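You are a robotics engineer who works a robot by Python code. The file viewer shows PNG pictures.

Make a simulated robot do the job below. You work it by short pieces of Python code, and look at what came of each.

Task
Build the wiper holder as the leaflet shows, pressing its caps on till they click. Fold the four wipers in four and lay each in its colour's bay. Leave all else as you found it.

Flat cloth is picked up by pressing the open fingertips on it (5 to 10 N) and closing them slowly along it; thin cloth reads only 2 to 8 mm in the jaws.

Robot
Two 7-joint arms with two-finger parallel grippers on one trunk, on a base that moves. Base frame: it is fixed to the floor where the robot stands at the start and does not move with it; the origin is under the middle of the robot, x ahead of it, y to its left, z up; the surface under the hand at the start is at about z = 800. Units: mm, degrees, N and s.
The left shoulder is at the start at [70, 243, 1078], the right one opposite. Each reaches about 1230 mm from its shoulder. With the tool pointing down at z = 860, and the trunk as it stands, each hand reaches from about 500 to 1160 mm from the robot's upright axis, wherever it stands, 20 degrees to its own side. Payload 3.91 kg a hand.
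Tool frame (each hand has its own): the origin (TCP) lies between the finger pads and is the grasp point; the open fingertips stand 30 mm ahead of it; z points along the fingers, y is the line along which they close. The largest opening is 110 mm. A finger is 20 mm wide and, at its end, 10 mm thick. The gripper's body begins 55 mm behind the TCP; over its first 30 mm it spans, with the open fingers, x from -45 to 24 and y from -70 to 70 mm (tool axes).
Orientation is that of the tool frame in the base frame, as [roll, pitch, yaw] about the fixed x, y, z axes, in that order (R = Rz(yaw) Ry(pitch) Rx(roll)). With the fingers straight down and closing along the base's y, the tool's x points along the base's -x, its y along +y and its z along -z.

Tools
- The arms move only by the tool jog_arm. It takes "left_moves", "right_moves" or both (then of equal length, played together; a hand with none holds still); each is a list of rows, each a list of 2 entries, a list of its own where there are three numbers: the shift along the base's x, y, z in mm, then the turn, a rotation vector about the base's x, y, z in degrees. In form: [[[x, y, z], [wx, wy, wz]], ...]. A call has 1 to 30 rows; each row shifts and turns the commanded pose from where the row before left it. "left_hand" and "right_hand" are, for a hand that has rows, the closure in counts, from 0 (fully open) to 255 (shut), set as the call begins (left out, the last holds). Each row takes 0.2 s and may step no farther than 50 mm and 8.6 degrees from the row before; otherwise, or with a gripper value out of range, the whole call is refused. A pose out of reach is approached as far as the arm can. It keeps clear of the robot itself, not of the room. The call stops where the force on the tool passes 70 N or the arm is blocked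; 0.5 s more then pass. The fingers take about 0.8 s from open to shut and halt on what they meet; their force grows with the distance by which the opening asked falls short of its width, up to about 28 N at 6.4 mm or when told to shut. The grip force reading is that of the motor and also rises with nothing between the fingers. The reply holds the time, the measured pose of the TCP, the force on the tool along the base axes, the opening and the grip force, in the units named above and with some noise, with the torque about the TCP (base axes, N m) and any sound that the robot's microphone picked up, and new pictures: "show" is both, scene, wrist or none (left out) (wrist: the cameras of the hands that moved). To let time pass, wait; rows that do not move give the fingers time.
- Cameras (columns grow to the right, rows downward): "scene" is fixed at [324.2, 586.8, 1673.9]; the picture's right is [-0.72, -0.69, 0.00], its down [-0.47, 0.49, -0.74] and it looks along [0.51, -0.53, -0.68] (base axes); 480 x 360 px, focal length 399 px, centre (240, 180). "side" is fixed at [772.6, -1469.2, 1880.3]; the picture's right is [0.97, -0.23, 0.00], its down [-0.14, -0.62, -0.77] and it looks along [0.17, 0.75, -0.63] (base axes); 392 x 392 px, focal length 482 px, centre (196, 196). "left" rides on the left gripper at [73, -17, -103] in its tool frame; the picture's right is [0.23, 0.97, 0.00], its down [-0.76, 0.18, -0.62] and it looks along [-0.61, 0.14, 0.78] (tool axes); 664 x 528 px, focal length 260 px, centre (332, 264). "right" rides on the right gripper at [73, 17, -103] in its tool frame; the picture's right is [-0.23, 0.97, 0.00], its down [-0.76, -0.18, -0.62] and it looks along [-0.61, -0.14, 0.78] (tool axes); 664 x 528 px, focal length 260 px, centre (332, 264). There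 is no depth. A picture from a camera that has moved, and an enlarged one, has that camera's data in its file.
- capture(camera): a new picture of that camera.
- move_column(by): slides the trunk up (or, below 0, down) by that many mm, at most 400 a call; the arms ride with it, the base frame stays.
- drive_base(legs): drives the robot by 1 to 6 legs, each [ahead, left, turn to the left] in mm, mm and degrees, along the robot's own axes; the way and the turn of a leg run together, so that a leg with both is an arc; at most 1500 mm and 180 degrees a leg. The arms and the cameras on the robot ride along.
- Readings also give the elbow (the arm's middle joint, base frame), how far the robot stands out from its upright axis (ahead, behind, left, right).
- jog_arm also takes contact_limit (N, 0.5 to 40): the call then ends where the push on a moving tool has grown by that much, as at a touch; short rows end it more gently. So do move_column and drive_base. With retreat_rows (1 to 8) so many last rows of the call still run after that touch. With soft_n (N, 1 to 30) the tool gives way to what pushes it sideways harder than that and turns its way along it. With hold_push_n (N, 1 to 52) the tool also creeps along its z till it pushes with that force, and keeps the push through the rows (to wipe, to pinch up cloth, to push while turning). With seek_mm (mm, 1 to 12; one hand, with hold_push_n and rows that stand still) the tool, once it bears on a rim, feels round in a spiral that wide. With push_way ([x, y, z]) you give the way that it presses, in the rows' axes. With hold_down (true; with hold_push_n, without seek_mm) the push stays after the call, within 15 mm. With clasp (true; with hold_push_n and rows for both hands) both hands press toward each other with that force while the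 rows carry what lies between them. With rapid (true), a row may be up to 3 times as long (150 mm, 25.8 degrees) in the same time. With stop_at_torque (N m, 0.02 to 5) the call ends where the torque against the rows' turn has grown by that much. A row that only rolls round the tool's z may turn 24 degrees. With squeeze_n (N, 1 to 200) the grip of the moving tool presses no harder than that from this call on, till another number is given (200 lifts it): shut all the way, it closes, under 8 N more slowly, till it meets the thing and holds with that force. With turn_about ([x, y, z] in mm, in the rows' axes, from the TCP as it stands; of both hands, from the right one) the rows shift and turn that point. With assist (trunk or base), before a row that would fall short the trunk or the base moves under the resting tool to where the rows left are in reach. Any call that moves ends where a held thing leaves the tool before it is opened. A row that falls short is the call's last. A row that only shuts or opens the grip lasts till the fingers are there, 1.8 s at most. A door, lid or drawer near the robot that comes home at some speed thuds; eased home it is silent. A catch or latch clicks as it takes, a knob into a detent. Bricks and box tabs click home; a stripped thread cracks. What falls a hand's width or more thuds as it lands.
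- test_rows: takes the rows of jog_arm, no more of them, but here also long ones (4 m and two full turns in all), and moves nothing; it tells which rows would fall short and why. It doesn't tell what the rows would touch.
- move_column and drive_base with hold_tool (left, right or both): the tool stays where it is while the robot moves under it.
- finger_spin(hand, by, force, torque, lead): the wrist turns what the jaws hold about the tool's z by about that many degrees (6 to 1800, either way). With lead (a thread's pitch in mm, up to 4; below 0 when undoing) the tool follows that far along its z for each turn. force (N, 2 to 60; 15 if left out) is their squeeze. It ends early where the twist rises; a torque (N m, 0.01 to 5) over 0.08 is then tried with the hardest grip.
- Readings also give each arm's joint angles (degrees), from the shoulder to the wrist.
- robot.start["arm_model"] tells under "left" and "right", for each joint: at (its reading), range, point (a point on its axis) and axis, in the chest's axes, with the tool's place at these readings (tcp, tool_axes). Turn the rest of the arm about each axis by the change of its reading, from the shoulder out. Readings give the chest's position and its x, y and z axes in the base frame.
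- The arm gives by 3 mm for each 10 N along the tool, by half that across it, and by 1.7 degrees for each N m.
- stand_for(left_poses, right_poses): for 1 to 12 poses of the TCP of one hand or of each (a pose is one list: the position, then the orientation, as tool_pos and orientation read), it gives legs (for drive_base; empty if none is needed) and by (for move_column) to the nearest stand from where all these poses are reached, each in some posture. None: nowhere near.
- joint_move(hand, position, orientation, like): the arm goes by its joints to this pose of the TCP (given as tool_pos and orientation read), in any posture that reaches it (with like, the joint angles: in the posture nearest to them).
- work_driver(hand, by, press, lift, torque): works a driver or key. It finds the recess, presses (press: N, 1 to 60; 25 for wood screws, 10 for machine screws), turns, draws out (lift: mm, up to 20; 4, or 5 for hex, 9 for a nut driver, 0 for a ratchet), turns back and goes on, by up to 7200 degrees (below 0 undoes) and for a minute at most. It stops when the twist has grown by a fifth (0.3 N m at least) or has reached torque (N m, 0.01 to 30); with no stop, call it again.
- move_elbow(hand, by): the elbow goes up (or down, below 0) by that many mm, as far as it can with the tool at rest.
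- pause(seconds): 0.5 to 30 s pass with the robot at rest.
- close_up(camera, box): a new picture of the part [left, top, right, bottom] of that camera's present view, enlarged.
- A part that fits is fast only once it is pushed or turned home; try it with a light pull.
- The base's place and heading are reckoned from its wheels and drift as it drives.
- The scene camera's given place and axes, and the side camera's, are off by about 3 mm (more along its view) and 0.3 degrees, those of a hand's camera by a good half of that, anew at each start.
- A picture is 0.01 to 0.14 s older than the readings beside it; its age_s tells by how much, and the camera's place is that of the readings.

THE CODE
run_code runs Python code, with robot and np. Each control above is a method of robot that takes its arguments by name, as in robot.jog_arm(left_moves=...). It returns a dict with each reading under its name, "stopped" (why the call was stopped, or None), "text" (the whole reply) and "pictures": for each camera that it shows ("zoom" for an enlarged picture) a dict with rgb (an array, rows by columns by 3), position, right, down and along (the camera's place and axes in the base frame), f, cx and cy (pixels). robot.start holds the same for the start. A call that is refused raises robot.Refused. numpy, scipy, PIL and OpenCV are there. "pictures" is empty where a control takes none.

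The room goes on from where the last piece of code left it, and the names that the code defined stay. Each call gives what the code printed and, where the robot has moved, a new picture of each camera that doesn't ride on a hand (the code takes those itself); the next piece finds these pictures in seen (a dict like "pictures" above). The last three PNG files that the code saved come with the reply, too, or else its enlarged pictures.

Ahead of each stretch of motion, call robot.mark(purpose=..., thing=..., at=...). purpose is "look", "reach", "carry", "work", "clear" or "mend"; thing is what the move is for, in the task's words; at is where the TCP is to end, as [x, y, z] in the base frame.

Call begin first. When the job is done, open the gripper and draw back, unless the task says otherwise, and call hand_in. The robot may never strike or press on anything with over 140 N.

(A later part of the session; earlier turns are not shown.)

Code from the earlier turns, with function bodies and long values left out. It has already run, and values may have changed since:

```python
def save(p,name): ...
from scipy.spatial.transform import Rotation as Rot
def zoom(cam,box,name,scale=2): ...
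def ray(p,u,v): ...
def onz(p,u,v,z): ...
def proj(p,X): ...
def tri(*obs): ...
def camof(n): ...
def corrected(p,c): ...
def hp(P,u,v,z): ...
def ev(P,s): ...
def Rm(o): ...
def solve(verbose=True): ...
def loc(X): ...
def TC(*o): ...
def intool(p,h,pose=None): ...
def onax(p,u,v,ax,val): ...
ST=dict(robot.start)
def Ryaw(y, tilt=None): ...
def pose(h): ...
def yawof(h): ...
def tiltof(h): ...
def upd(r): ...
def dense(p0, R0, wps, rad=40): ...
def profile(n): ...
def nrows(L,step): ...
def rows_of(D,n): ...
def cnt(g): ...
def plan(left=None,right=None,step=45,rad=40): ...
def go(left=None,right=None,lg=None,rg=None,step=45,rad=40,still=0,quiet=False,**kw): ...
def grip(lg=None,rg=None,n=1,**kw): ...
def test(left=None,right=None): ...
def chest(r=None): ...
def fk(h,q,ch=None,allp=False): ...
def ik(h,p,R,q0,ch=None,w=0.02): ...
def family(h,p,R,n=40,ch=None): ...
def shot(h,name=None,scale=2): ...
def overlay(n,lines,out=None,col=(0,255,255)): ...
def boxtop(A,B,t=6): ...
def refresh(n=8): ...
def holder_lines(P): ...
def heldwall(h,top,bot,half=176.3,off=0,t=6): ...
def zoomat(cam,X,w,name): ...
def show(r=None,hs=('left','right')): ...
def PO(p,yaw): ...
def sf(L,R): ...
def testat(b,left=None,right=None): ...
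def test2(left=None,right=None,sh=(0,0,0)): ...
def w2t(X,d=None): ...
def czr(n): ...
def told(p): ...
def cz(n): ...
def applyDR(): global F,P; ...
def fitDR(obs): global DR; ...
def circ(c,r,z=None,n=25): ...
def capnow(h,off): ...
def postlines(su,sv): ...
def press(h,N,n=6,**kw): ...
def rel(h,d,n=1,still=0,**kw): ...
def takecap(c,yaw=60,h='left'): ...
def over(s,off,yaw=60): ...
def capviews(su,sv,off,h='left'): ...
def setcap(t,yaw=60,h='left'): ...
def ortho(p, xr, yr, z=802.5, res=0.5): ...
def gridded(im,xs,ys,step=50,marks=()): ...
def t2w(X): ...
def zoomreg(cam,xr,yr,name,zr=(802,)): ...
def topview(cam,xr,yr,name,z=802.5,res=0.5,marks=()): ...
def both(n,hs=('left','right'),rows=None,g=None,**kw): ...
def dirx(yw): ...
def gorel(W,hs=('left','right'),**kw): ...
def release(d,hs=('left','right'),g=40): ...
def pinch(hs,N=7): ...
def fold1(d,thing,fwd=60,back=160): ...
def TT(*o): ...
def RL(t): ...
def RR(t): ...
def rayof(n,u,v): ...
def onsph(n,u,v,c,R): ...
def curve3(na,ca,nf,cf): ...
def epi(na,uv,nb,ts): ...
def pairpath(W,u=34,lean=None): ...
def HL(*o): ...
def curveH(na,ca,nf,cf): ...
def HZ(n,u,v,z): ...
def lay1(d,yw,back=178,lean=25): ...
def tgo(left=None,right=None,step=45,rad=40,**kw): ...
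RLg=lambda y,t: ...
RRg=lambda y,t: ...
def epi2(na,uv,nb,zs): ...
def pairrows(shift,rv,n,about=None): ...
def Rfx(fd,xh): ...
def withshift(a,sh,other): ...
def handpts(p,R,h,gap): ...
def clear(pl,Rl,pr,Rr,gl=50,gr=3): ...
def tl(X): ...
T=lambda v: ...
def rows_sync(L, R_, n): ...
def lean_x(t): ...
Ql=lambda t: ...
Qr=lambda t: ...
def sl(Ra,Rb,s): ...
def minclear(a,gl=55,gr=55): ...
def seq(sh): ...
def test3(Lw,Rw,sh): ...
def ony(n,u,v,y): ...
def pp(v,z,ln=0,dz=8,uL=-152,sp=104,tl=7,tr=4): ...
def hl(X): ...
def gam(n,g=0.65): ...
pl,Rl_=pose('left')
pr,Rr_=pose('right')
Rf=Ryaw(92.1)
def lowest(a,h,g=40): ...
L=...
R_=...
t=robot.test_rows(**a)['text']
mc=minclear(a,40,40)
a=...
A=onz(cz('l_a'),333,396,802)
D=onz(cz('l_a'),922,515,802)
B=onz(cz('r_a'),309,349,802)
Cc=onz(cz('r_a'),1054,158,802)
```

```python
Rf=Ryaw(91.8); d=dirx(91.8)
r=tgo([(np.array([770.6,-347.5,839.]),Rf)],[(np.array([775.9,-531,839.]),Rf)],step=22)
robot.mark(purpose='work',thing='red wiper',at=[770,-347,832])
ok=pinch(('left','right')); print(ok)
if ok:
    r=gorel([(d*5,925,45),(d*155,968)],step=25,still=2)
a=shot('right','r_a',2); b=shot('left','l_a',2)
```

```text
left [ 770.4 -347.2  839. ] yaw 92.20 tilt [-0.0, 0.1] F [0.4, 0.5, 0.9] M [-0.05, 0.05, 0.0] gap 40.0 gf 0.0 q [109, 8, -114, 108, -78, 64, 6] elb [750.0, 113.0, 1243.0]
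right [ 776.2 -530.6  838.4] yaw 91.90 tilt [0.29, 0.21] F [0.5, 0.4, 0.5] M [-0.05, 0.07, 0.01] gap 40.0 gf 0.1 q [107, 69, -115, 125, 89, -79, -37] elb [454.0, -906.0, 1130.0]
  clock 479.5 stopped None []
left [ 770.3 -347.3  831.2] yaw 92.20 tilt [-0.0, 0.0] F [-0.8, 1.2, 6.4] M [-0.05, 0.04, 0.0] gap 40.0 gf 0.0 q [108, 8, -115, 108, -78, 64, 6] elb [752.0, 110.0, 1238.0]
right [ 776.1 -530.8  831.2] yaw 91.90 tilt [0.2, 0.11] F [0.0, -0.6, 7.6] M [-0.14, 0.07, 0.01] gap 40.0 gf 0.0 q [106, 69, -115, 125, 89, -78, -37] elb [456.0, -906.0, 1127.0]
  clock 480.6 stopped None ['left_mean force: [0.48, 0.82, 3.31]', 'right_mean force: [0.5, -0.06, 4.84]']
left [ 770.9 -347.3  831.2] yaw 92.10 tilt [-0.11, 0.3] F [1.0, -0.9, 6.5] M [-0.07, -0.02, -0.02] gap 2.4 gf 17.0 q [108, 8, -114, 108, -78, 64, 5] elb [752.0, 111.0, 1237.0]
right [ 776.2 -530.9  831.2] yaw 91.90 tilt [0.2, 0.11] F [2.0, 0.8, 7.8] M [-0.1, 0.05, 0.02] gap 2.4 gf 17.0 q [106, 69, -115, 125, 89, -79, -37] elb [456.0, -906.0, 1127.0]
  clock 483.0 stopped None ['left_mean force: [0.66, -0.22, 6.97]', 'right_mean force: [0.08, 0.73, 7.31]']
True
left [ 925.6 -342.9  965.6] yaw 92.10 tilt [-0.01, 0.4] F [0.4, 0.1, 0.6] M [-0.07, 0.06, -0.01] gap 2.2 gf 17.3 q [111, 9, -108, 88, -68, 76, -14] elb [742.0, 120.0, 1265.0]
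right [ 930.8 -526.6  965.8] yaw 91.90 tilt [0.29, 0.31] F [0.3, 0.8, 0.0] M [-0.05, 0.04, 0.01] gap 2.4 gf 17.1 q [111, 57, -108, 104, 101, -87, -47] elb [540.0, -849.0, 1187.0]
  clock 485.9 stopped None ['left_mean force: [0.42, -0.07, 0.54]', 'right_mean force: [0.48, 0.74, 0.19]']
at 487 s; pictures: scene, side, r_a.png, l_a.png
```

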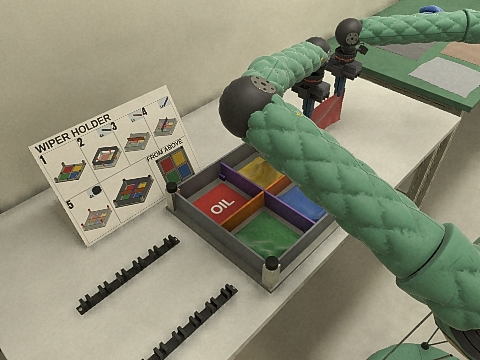

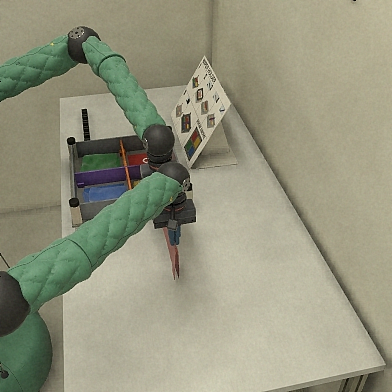

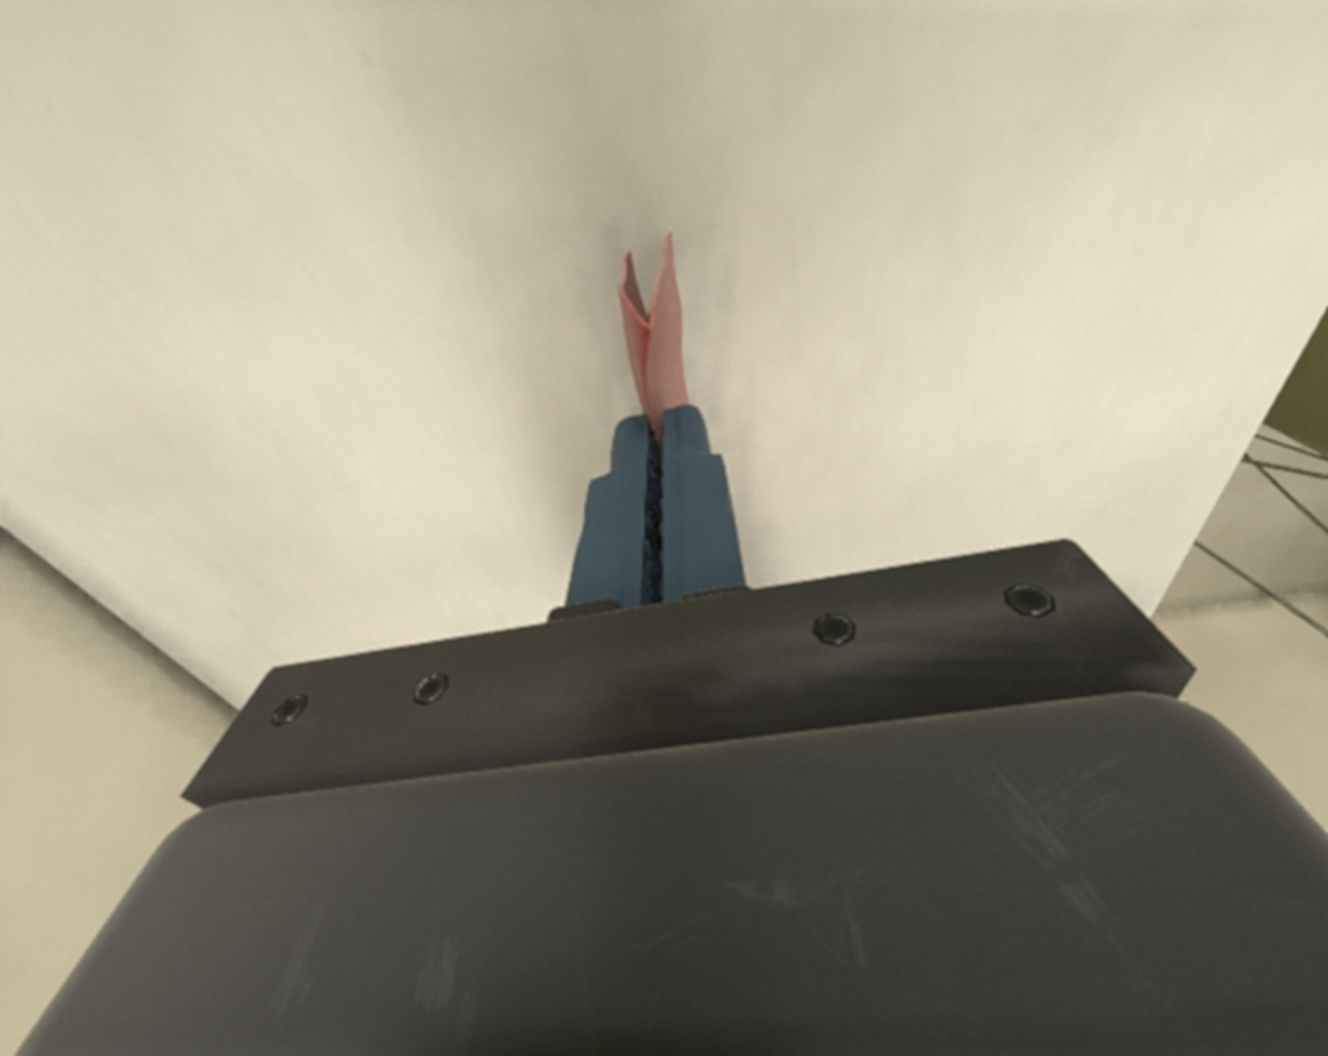

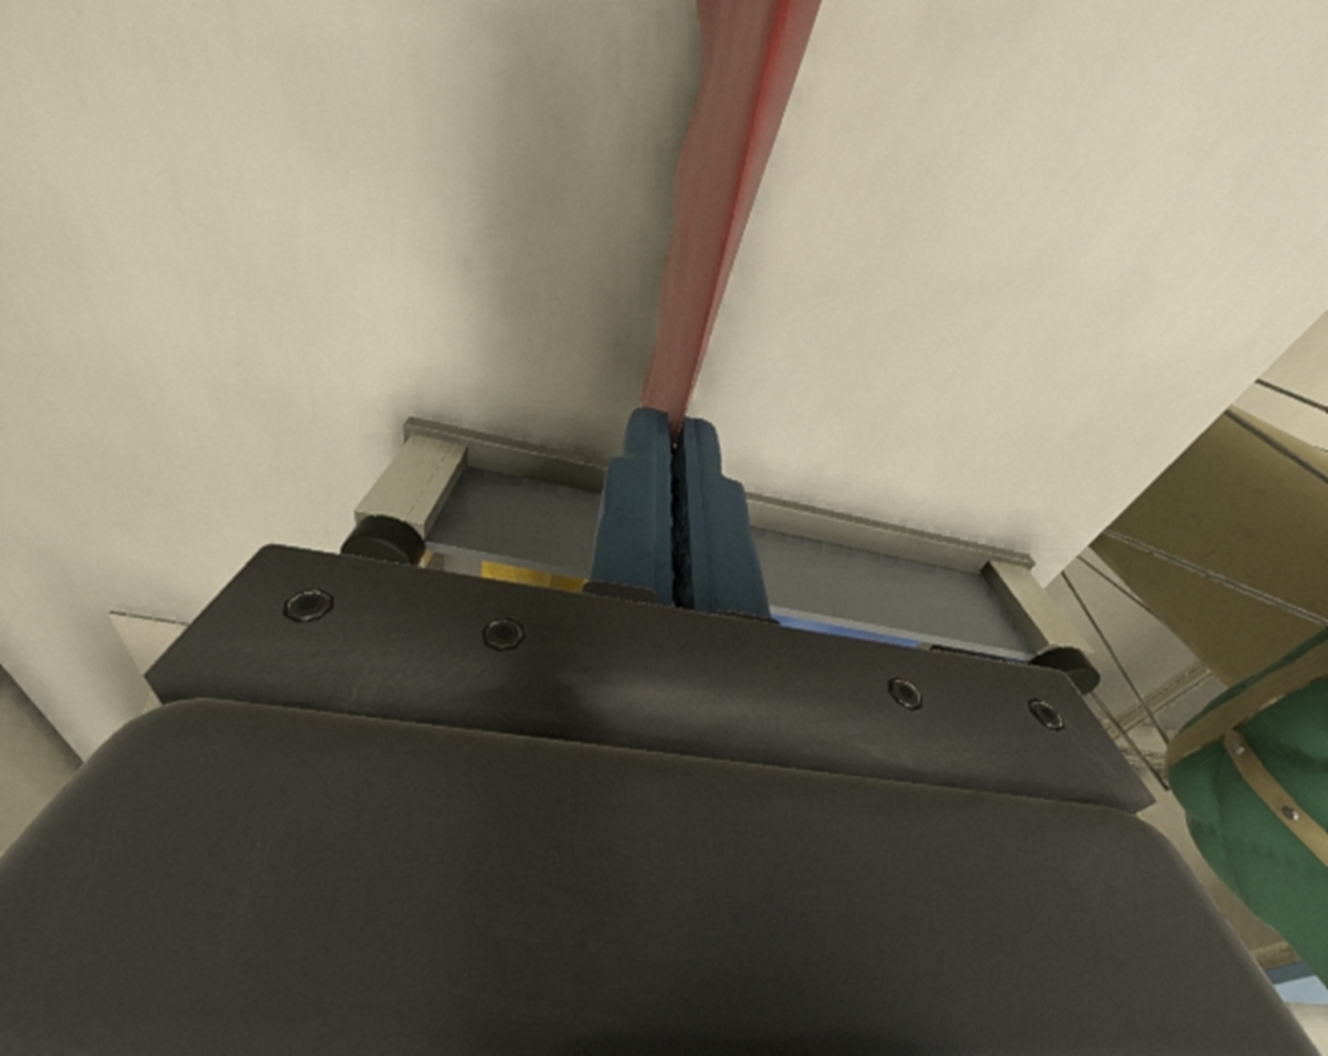

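```python
a=lay1(d,91.8,back=178,lean=20)
robot.mark(purpose='work',thing='red wiper',at=a['left'][-1][0].round().tolist())
r=tgo(a['left'],a['right'],step=19)
a=shot('right','r_a',2); b=shot('left','l_a',2)
z=zoom('side',[75,215,190,320],'zd',2); z['cam']='side'
```

```text
[ 0.3  0.  -0.9]
left [ 748.  -347.9  842.8] yaw 91.70 tilt [0.59, -19.87] F [0.9, -0.3, 0.3] M [0.01, 0.15, 0.0] gap 2.2 gf 16.8 q [116, 3, -119, 117, -99, 63, 26] elb [731.0, 71.0, 1300.0]
right [ 752.6 -531.5  843.2] yaw 91.60 tilt [0.45, -19.59] F [0.5, 0.5, 0.3] M [0.0, 0.08, 0.01] gap 2.4 gf 17.5 q [105, 77, -114, 136, 68, -71, -28] elb [393.0, -931.0, 1108.0]
  clock 490.3 stopped None []
at 490 s; pictures: scene, side, r_a.png, l_a.png, zd.png
```

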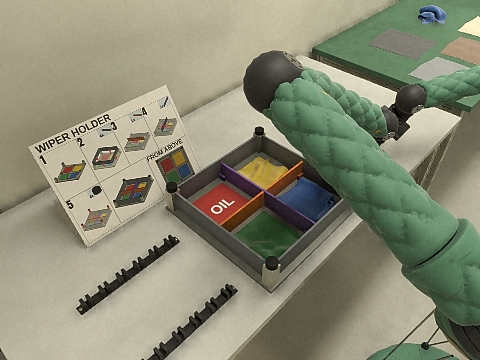

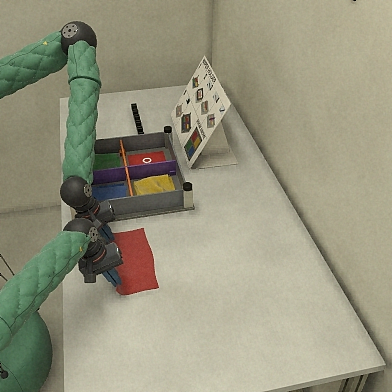

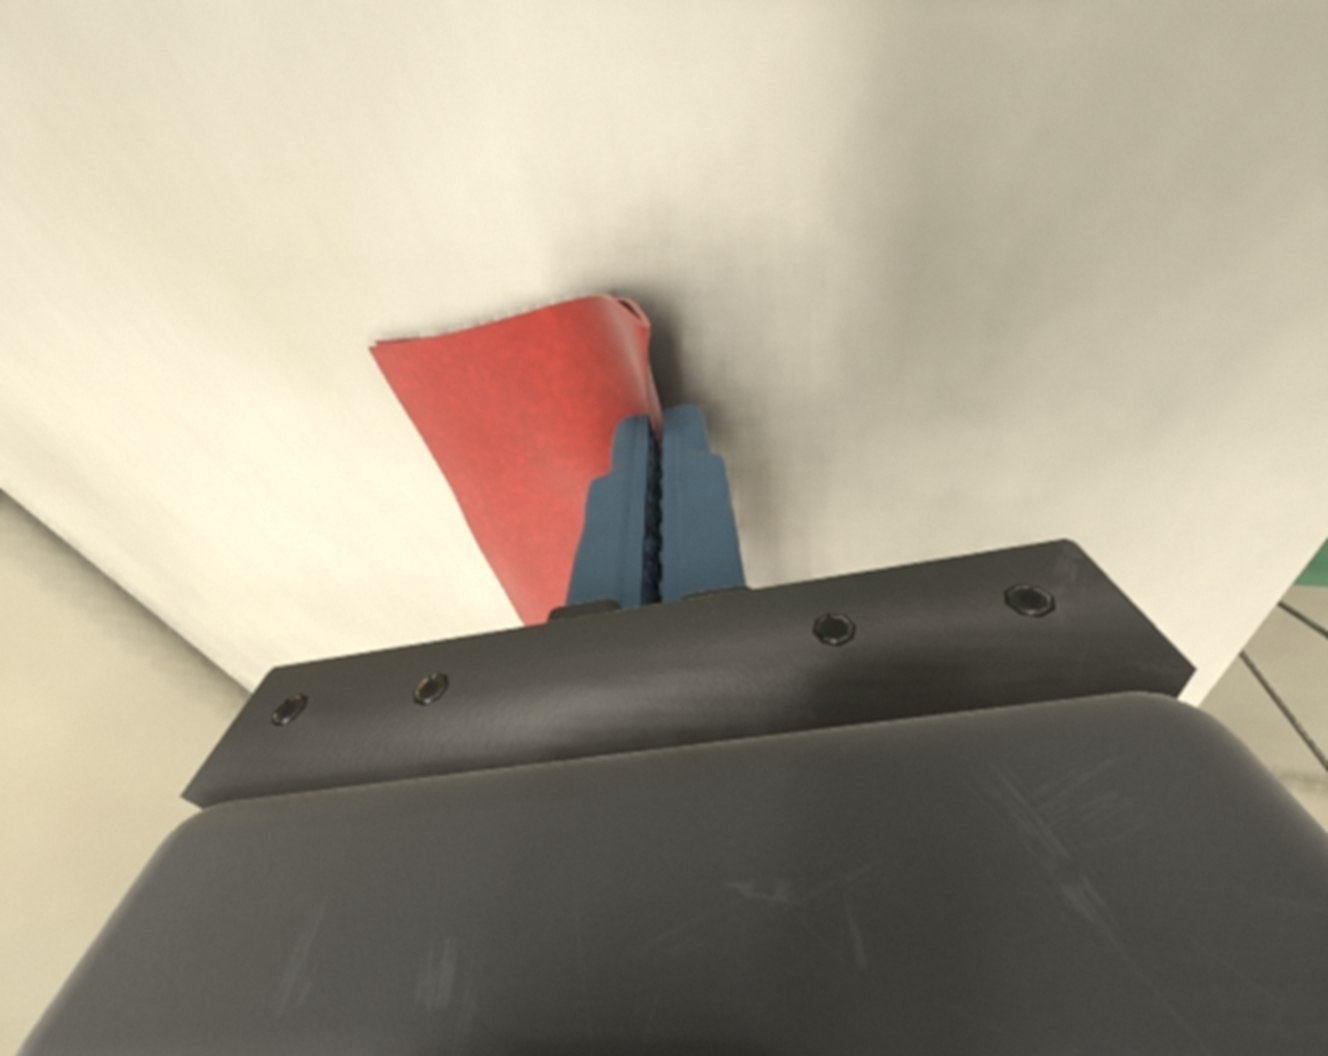

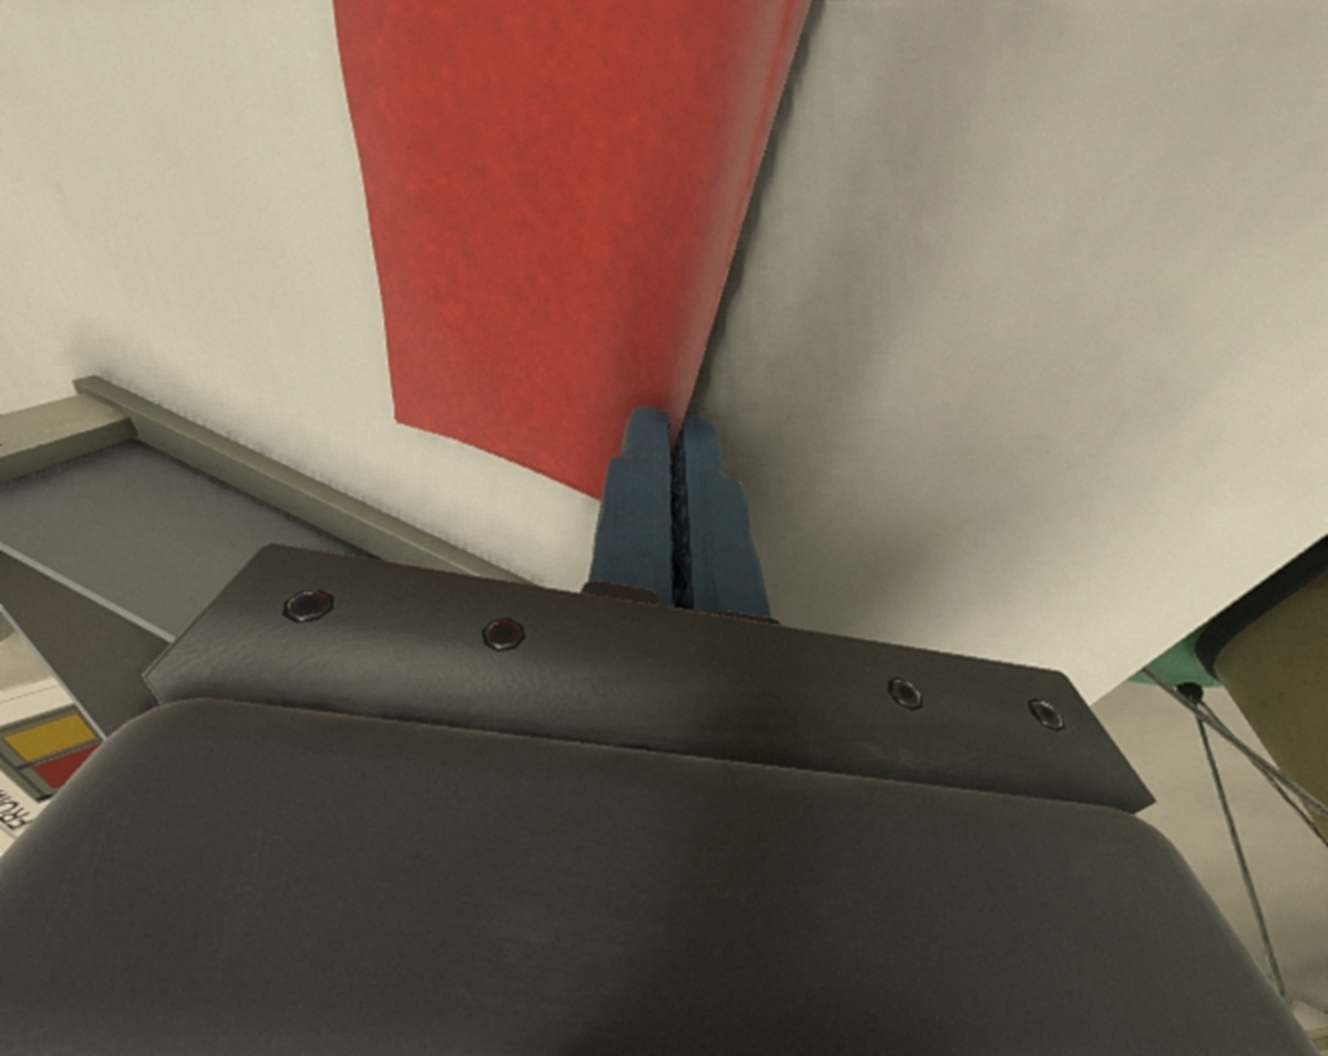

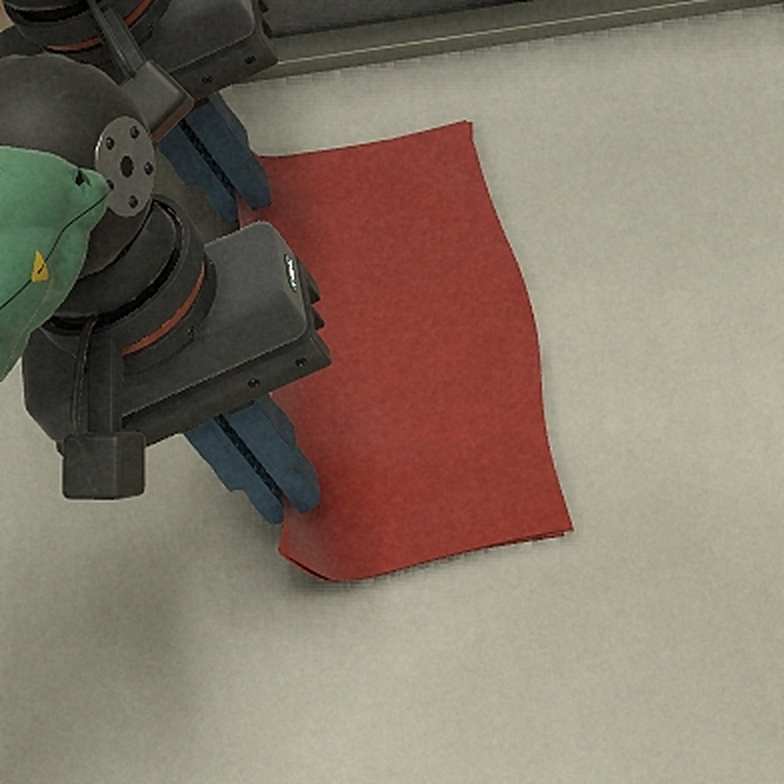

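```python
pl,Rl_=pose('left'); pr,Rr_=pose('right')
Q=lambda t: lean_x(t)*Ryaw(91.8)
RLf=RLg(1.8,6); RRf=RRg(1.8,5); print(RLf.as_matrix()[:,2],RRf.as_matrix()[:,2])
L=[(pl+[-12,0,1],Q(15),4),(pl+[-24,0,10],Q(9),8),(pl+[-26,0,36],Q(4))]
R_=[(pr+[-12,0,1],Q(15),4),(pr+[-24,0,10],Q(9),8),(pr+[-22,0,36],Q(4))]
robot.mark(purpose='clear',thing='red wiper',at=L[-1][0].round().tolist())
a=plan(L,R_,18); t=robot.test_rows(**a)['text']; print(t)
r=grip(lg=34,rg=34,n=1)
r=tgo(L,R_,step=18)
pl,Rl_=pose('left'); pr,Rr_=pose('right')
L=[(np.array([716,-352,898.]),sl(Rl_,RLf,0.25)),(np.array([715,-372,900.]),sl(Rl_,RLf,0.6)),(np.array([728,-415,888.]),sl(Rl_,RLf,0.92)),(np.array([737,-440,862.]),RLf)]
R_=[(np.array([775,-540,905.]),sl(Rr_,RRf,0.25)),(np.array([835,-520,912.]),sl(Rr_,RRf,0.6)),(np.array([862,-468,906.]),sl(Rr_,RRf,0.92)),(np.array([862,-436,895.]),RRf)]
a=rows_sync(L,R_,20); t=robot.test_rows(**a)['text']; mc=minclear(a,60,60); mr=max(np.linalg.norm(r[1]) for r in a['left_moves']+a['right_moves']); print(t,mc,mr)
if 'every row is in reach' in t and min(mc)>20 and mr<8.6:
    robot.mark(purpose='reach',thing='red wiper',at=[740,-440,832])
    r=upd(robot.jog_arm(**a,left_hand=cnt(58),right_hand=cnt(58))); show(r)
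    a=shot('right','r_a',2); b=shot('left','l_a',2)
```

```text
[ 0.1  0.  -1. ] [-0.1 -0.  -1. ]
every row is in reach
left [ 747.7 -348.2  842.6] yaw 91.70 tilt [0.59, -19.78] F [0.8, 0.3, 0.3] M [0.0, 0.11, -0.01] gap 34.3 gf 0.1 q [116, 3, -119, 117, -99, 63, 26] elb [731.0, 70.0, 1299.0]
right [ 753.  -531.7  842.6] yaw 91.60 tilt [0.45, -19.59] F [0.4, 0.2, 0.4] M [-0.02, 0.08, 0.0] gap 34.4 gf 0.1 q [105, 77, -114, 136, 68, -71, -28] elb [393.0, -931.0, 1108.0]
  clock 491.1 stopped None ['left_mean force: [0.79, 0.12, 0.21]', 'right_mean force: [0.43, 0.24, 0.33]']
left [ 721.9 -347.8  878.9] yaw 91.90 tilt [0.03, -3.9] F [0.3, 0.5, 0.5] M [-0.05, 0.03, -0.03] gap 34.3 gf 0.1 q [113, 8, -112, 115, -80, 65, 13] elb [736.0, 110.0, 1284.0]
right [ 729.8 -531.7  879.5] yaw 91.70 tilt [0.22, -4.09] F [0.4, 0.6, 0.3] M [-0.08, 0.05, 0.0] gap 34.4 gf 0.0 q [110, 75, -112, 133, 88, -82, -34] elb [407.0, -925.0, 1127.0]
  clock 493.0 stopped None []
every row is in reach [38, 37, 38, 41, 46, 55, 70, 80, 79, 63, 51, 43, 40, 43, 44, 45, 46, 48, 48, 49] 7.8993777761951485
left [ 736.5 -440.1  861.8] yaw 1.90 tilt [0.1, -5.89] F [0.3, 0.5, 0.8] M [-0.04, 0.06, -0.01] gap 57.3 gf 0.1 q [107, 0, -107, 105, -84, 70, -75] elb [756.0, 33.0, 1226.0]
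right [ 862.5 -436.2  894.8] yaw -178.00 tilt [-0.27, 4.99] F [0.3, 0.1, 0.2] M [-0.02, 0.03, 0.01] gap 57.4 gf 0.1 q [106, 54, -108, 114, 100, -84, -125] elb [573.0, -829.0, 1163.0]
  clock 497.4 stopped None []
at 497 s; pictures: scene, side, r_a.png, l_a.png
```

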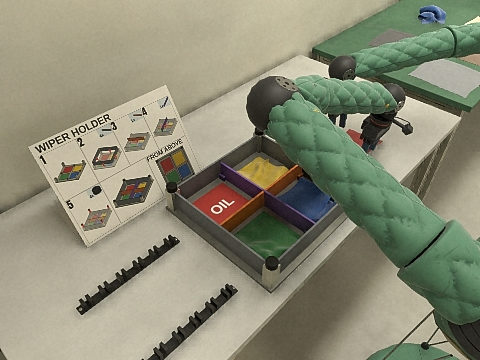

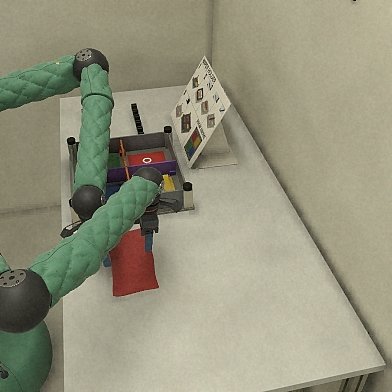

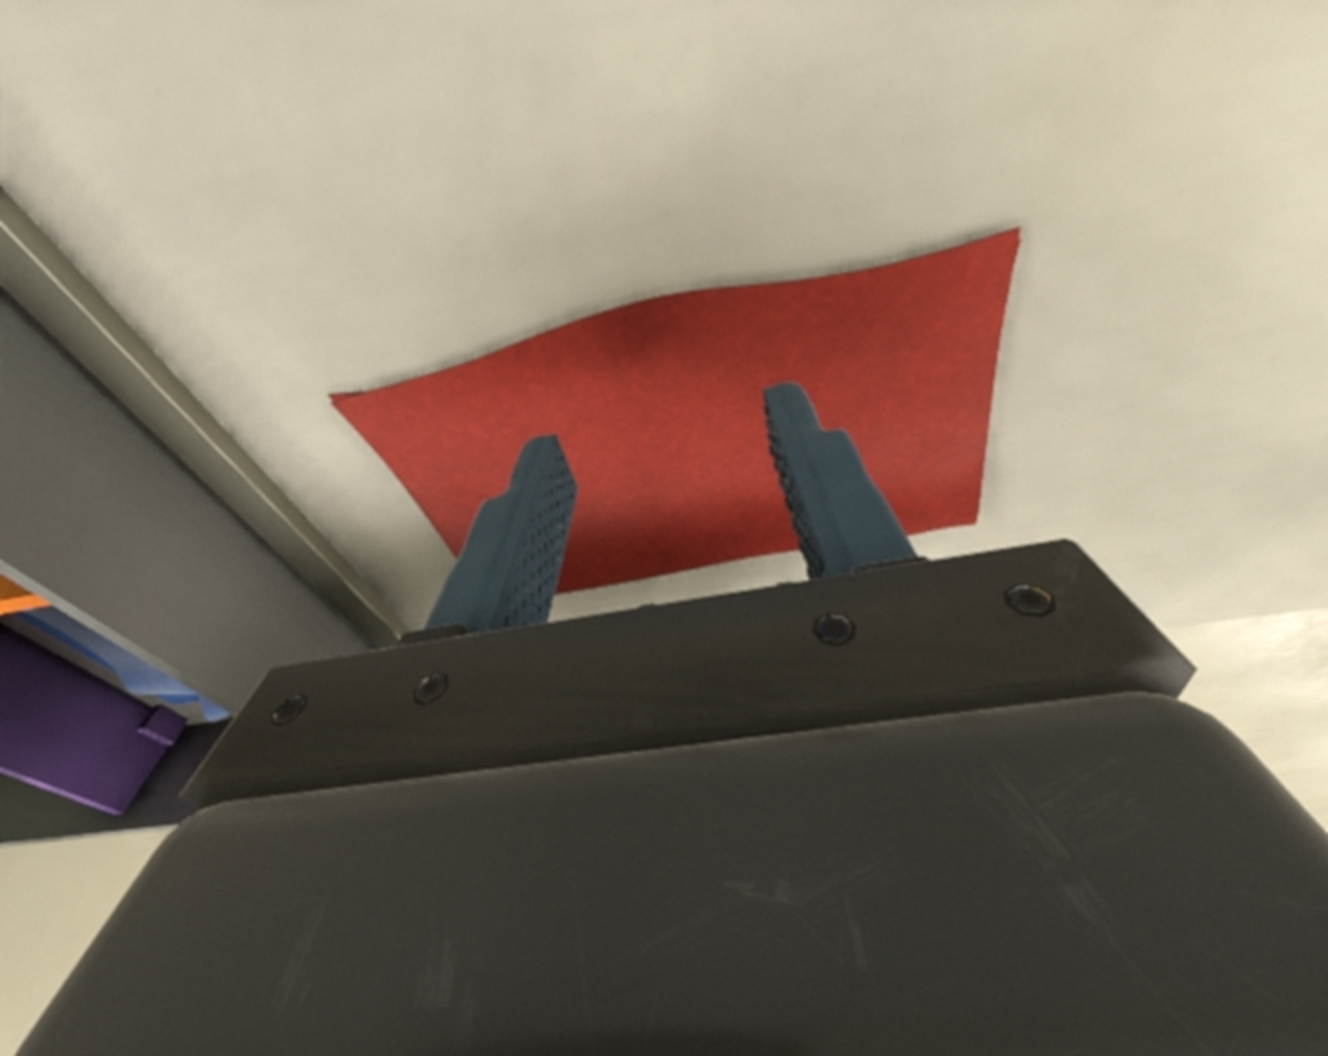

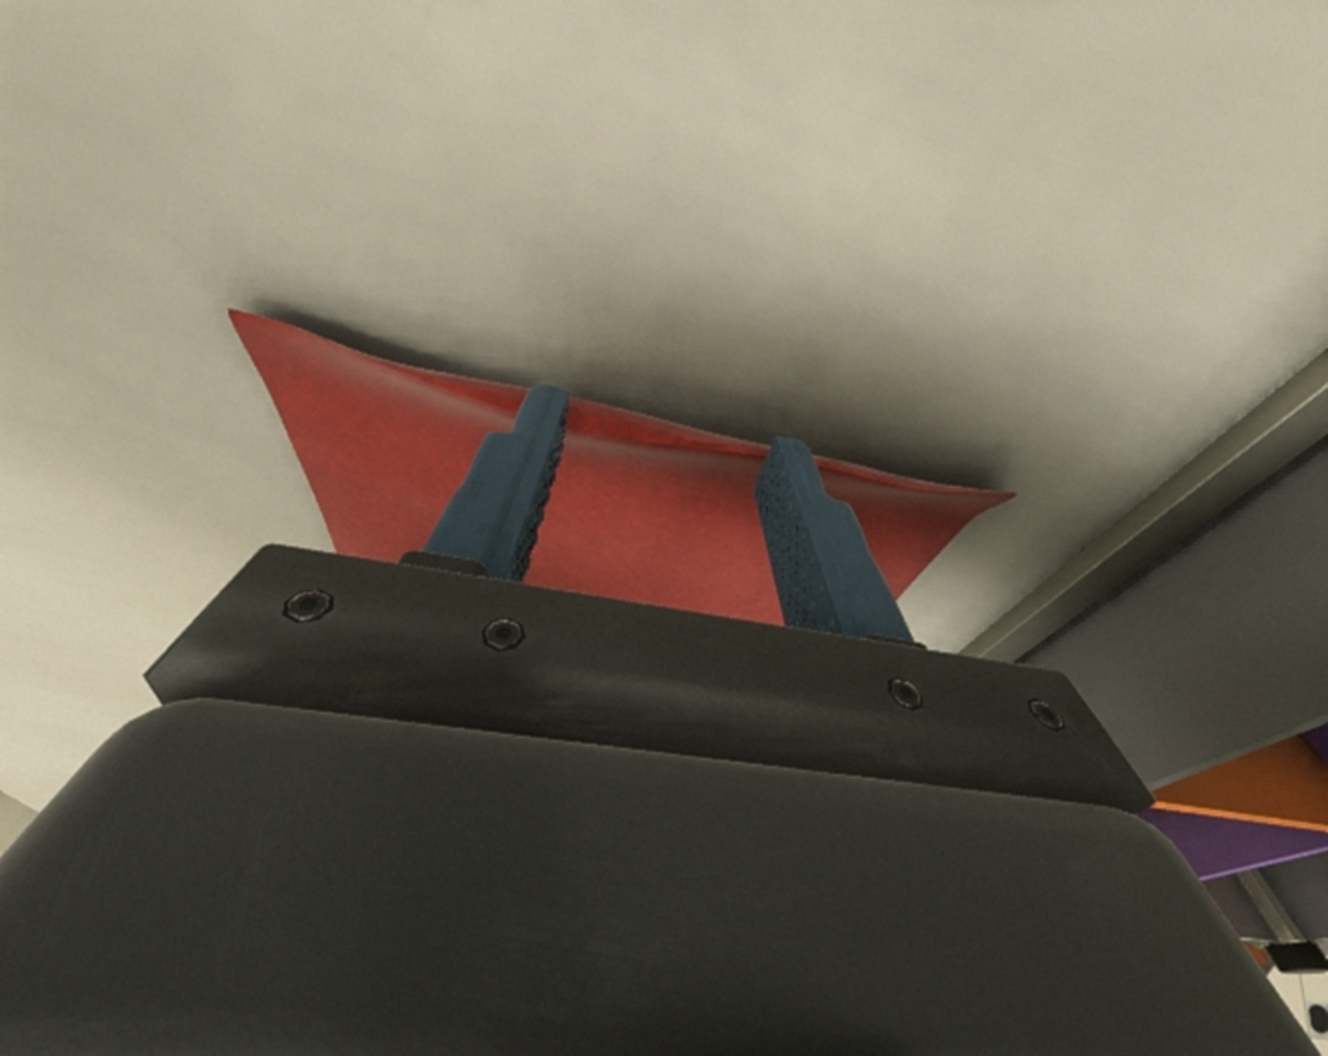

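```python
print('crease-',TC(('l_a',228,309),('r_a',976,522)))
print('free+',onz(cz('r_a'),330,395,803).round(1),'free-',onz(cz('r_a'),1020,227,803).round(1))
tcp=np.zeros(3)
c=curve3('l_a',[(480,379),(580,398),(660,417),(760,438)],'r_a',[(976,522),(912,531),(797,549),(680,570),(560,594),(450,614)])
for z in(804,808,812): print(z,onz(cz('l_a'),1017,493,z).round(1))
for u,v in[(560,328),(620,305),(680,292),(760,284)]: print('free',onz(cz('r_a'),u,v,804).round())
z=zoom('side',[100,215,170,305],'zd',2); z['cam']='side'
```

```text
crease- (array([ 745. , -570.8,  809.4]), [0.6, 0.6])
free+ [ 866.9 -306.5  803. ] free- [ 875.3 -561.6  803. ]
[ 746. -499.  811.] [0.0, 0.0]
[ 745. -468.  810.] [0.0, 0.0]
[ 744. -442.  811.] [0.1, 0.1]
[ 743. -408.  811.] [0.3, 0.3]
804 [ 743.7 -302.9  804. ]
808 [ 741.4 -307.1  808. ]
812 [ 739.  -311.2  812. ]
free [ 874. -404.  804.]
free [ 878. -427.  804.]
free [ 878. -449.  804.]
free [ 875. -476.  804.]
at 497 s; pictures: zd.png
```

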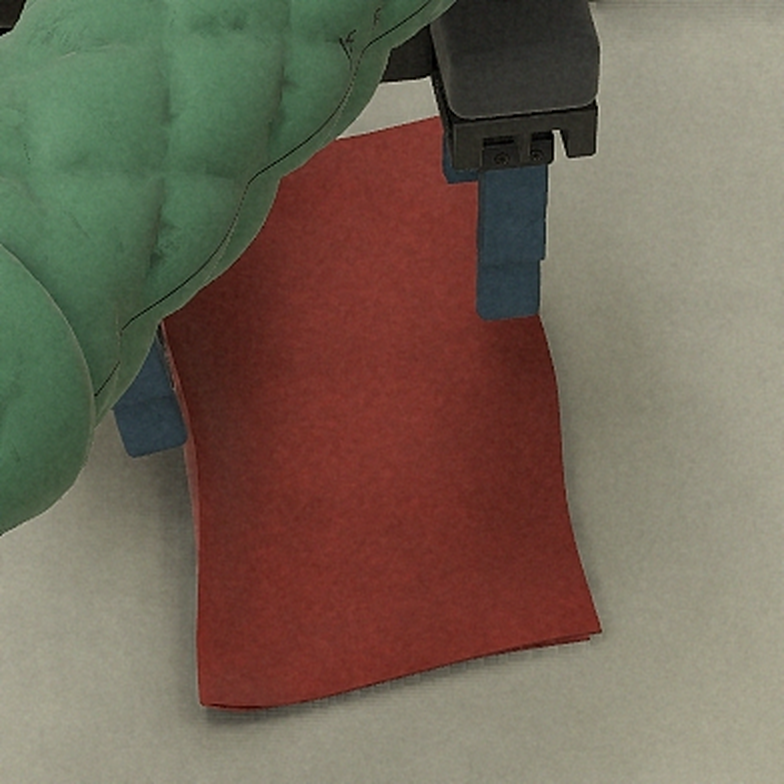

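```python
robot.mark(purpose='work',thing='red wiper',at=[745,-440,832])
r=tgo(left=[(np.array([745,-440,848.]),None,4),(np.array([745,-440,838.]),None)],step=14)
ok=pinch(('left',),7.5); print(ok)
if ok and ST['left_finger_gap']>3.1:
    pl,Rl_=pose('left')
    L=[(pl+[-5,0,36],RLg(1.8,10))]; R_=[(np.array([858,-435,878.]),RRg(1.8,5))]
    r=tgo(L,R_,step=12,still=1)
a=shot('right','r_a',2); b=shot('left','l_a',2)
z=zoom('side',[100,215,170,305],'zd',2); z['cam']='side'
```

```text
left [ 745.4 -439.7  838.2] yaw 1.90 tilt [0.1, -5.89] F [0.5, 0.6, 0.7] M [-0.05, 0.06, -0.01] gap 57.3 gf 0.0 q [105, -1, -109, 104, -86, 70, -76] elb [760.0, 31.0, 1210.0]
  clock 498.6 stopped None []
left [ 745.7 -440.2  831.3] yaw 2.00 tilt [0.11, -5.99] F [1.1, -0.7, 7.5] M [-0.01, 0.06, -0.01] gap 57.3 gf 0.0 q [105, -1, -109, 104, -86, 69, -76] elb [761.0, 29.0, 1206.0]
  clock 499.9 stopped None ['left_mean force: [0.45, 0.03, 4.76]', 'right_mean force: [0.3, 0.33, 0.21]']
left [ 746.1 -439.9  831.3] yaw 1.80 tilt [-0.01, -6.09] F [-0.4, 1.3, 7.5] M [-0.08, 0.08, -0.01] gap 1.7 gf 17.5 q [105, -1, -109, 104, -86, 69, -76] elb [761.0, 29.0, 1206.0]
  clock 502.7 stopped None ['left_mean force: [0.37, 0.33, 7.39]', 'right_mean force: [0.26, 0.34, 0.18]']
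True
at 503 s; pictures: scene, side, r_a.png, l_a.png, zd.png
```

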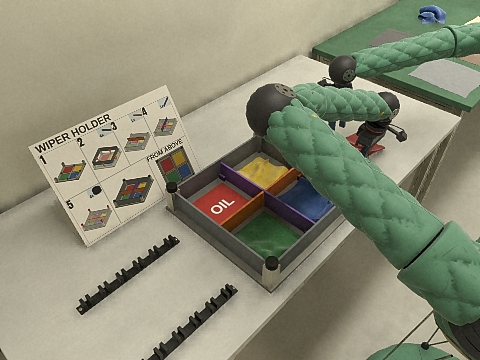

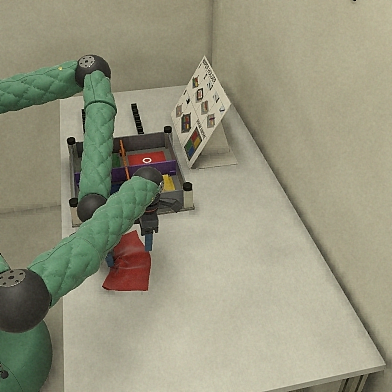

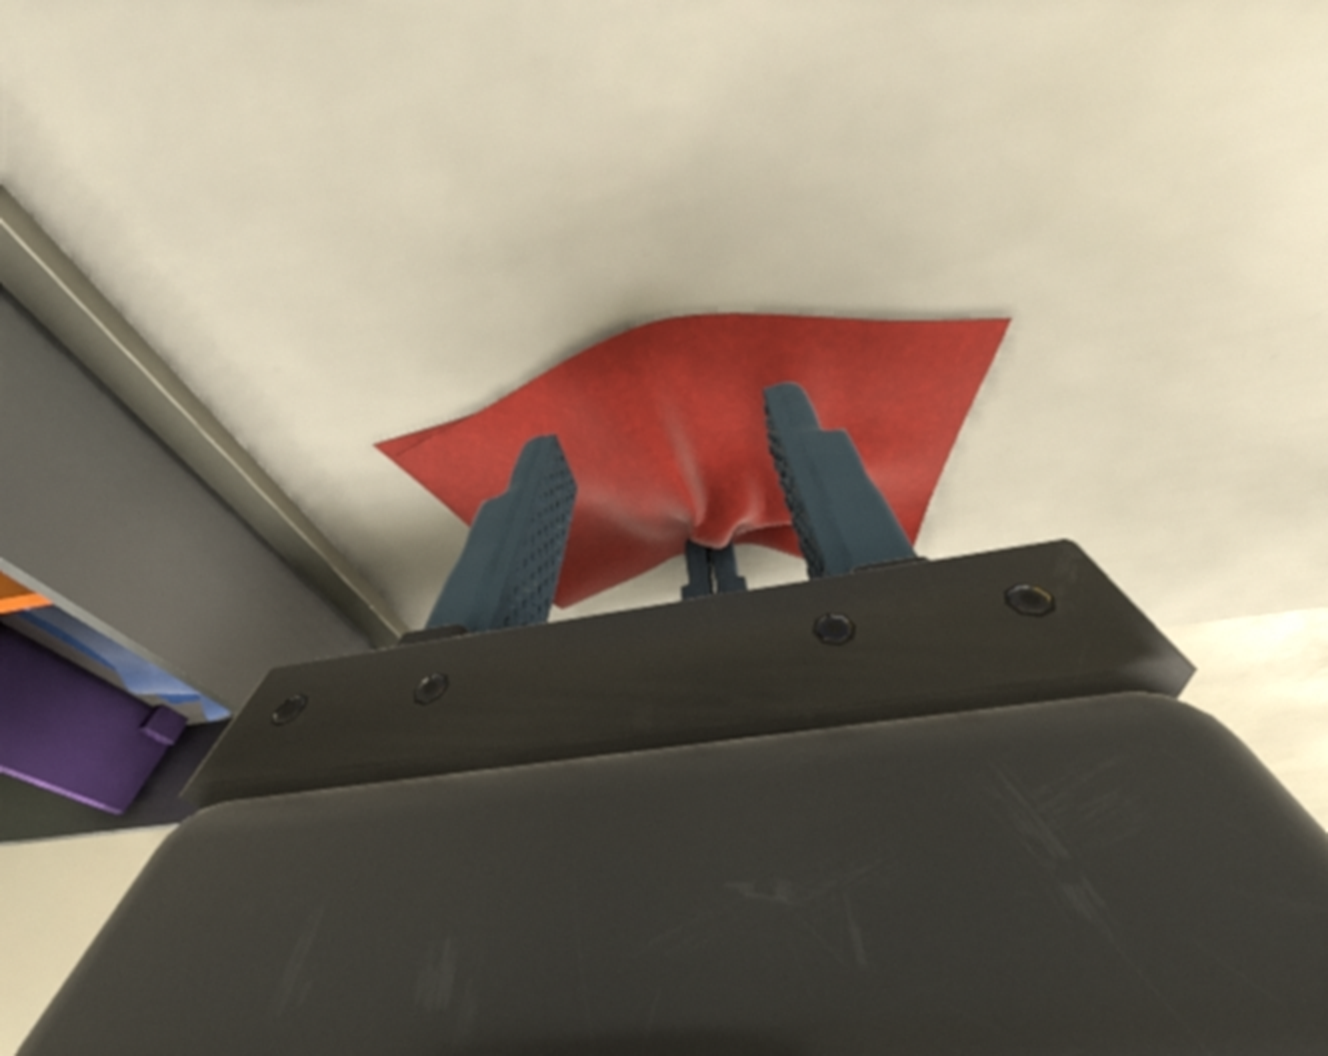

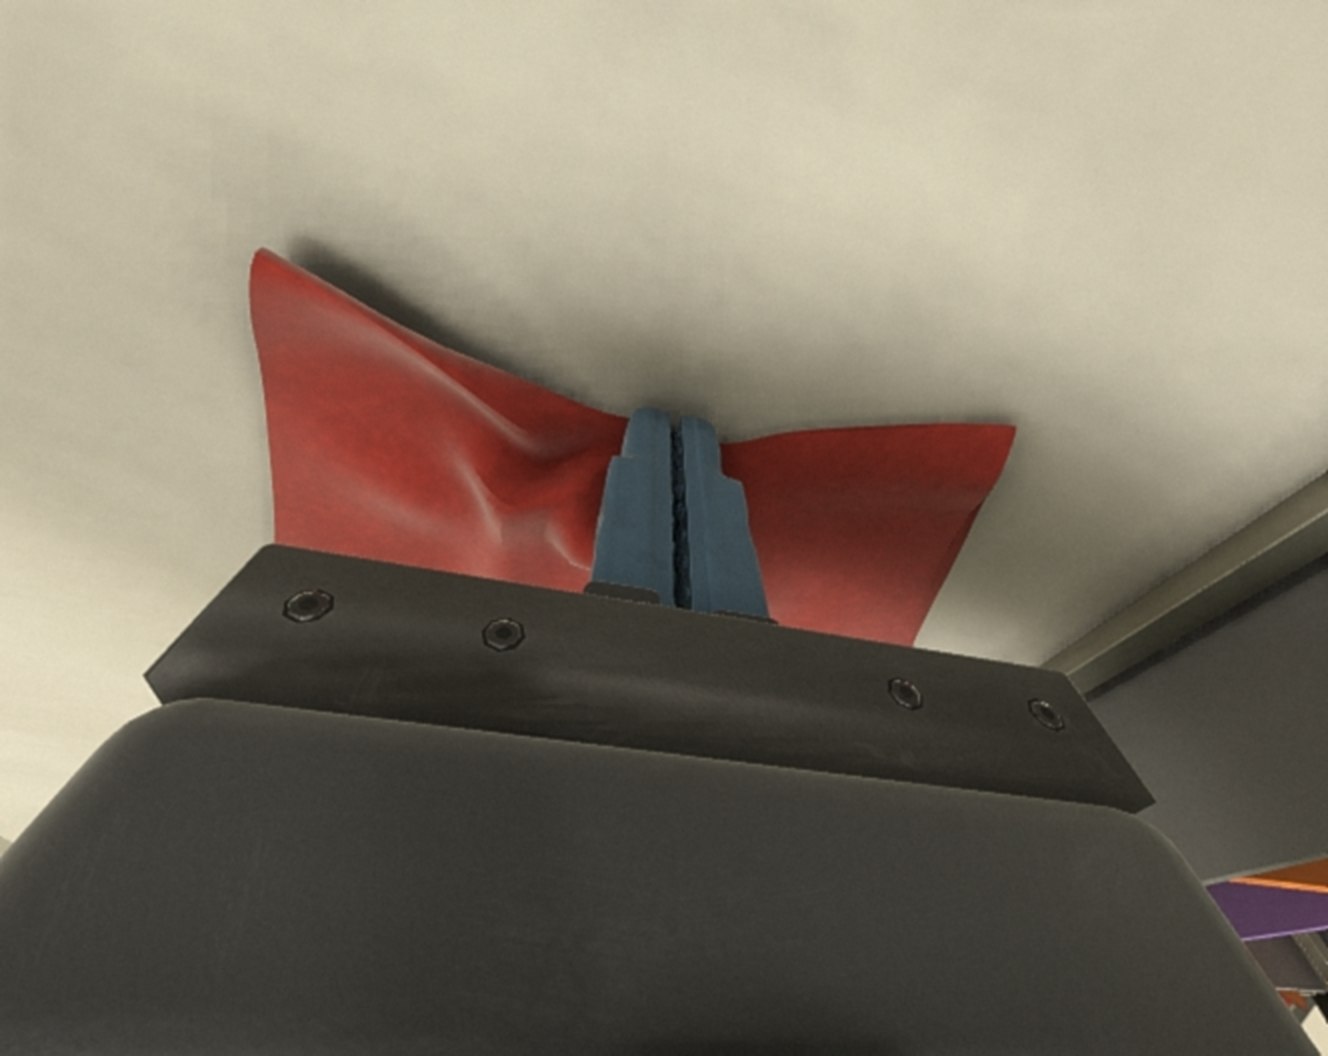

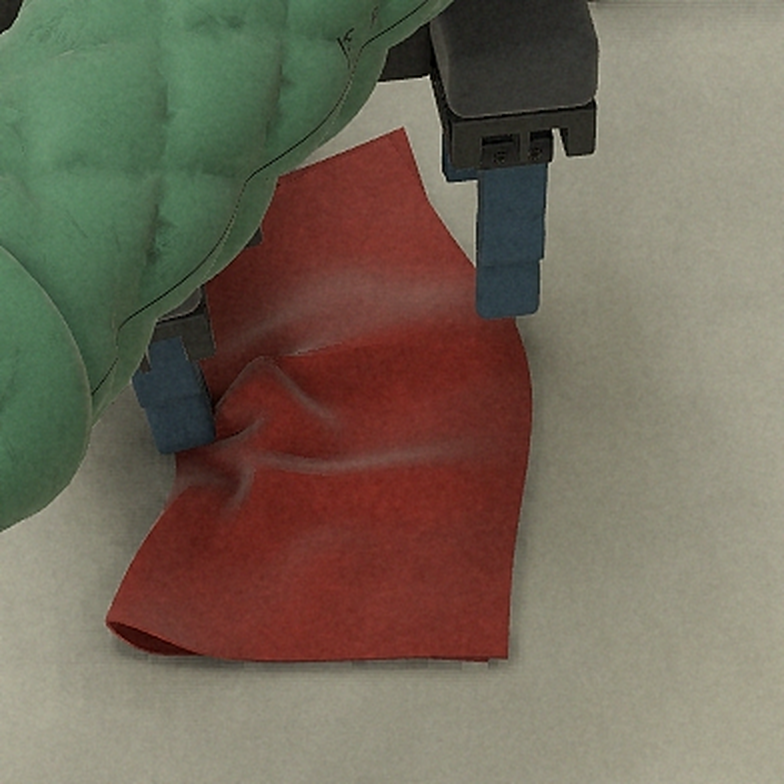

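```python
z=zoom('right',[300,220,410,305],'zr',2); z['cam']='right'; gam('zr',0.7)
z=zoom('side',[102,240,142,280],'zd',2); z['cam']='side'; gam('zd',0.7)
z=zoom('left',[250,180,410,310],'zl',2); z['cam']='left'; gam('zl',0.7)
```

```text
at 503 s; pictures: zr.png, zd.png, zl.png
```

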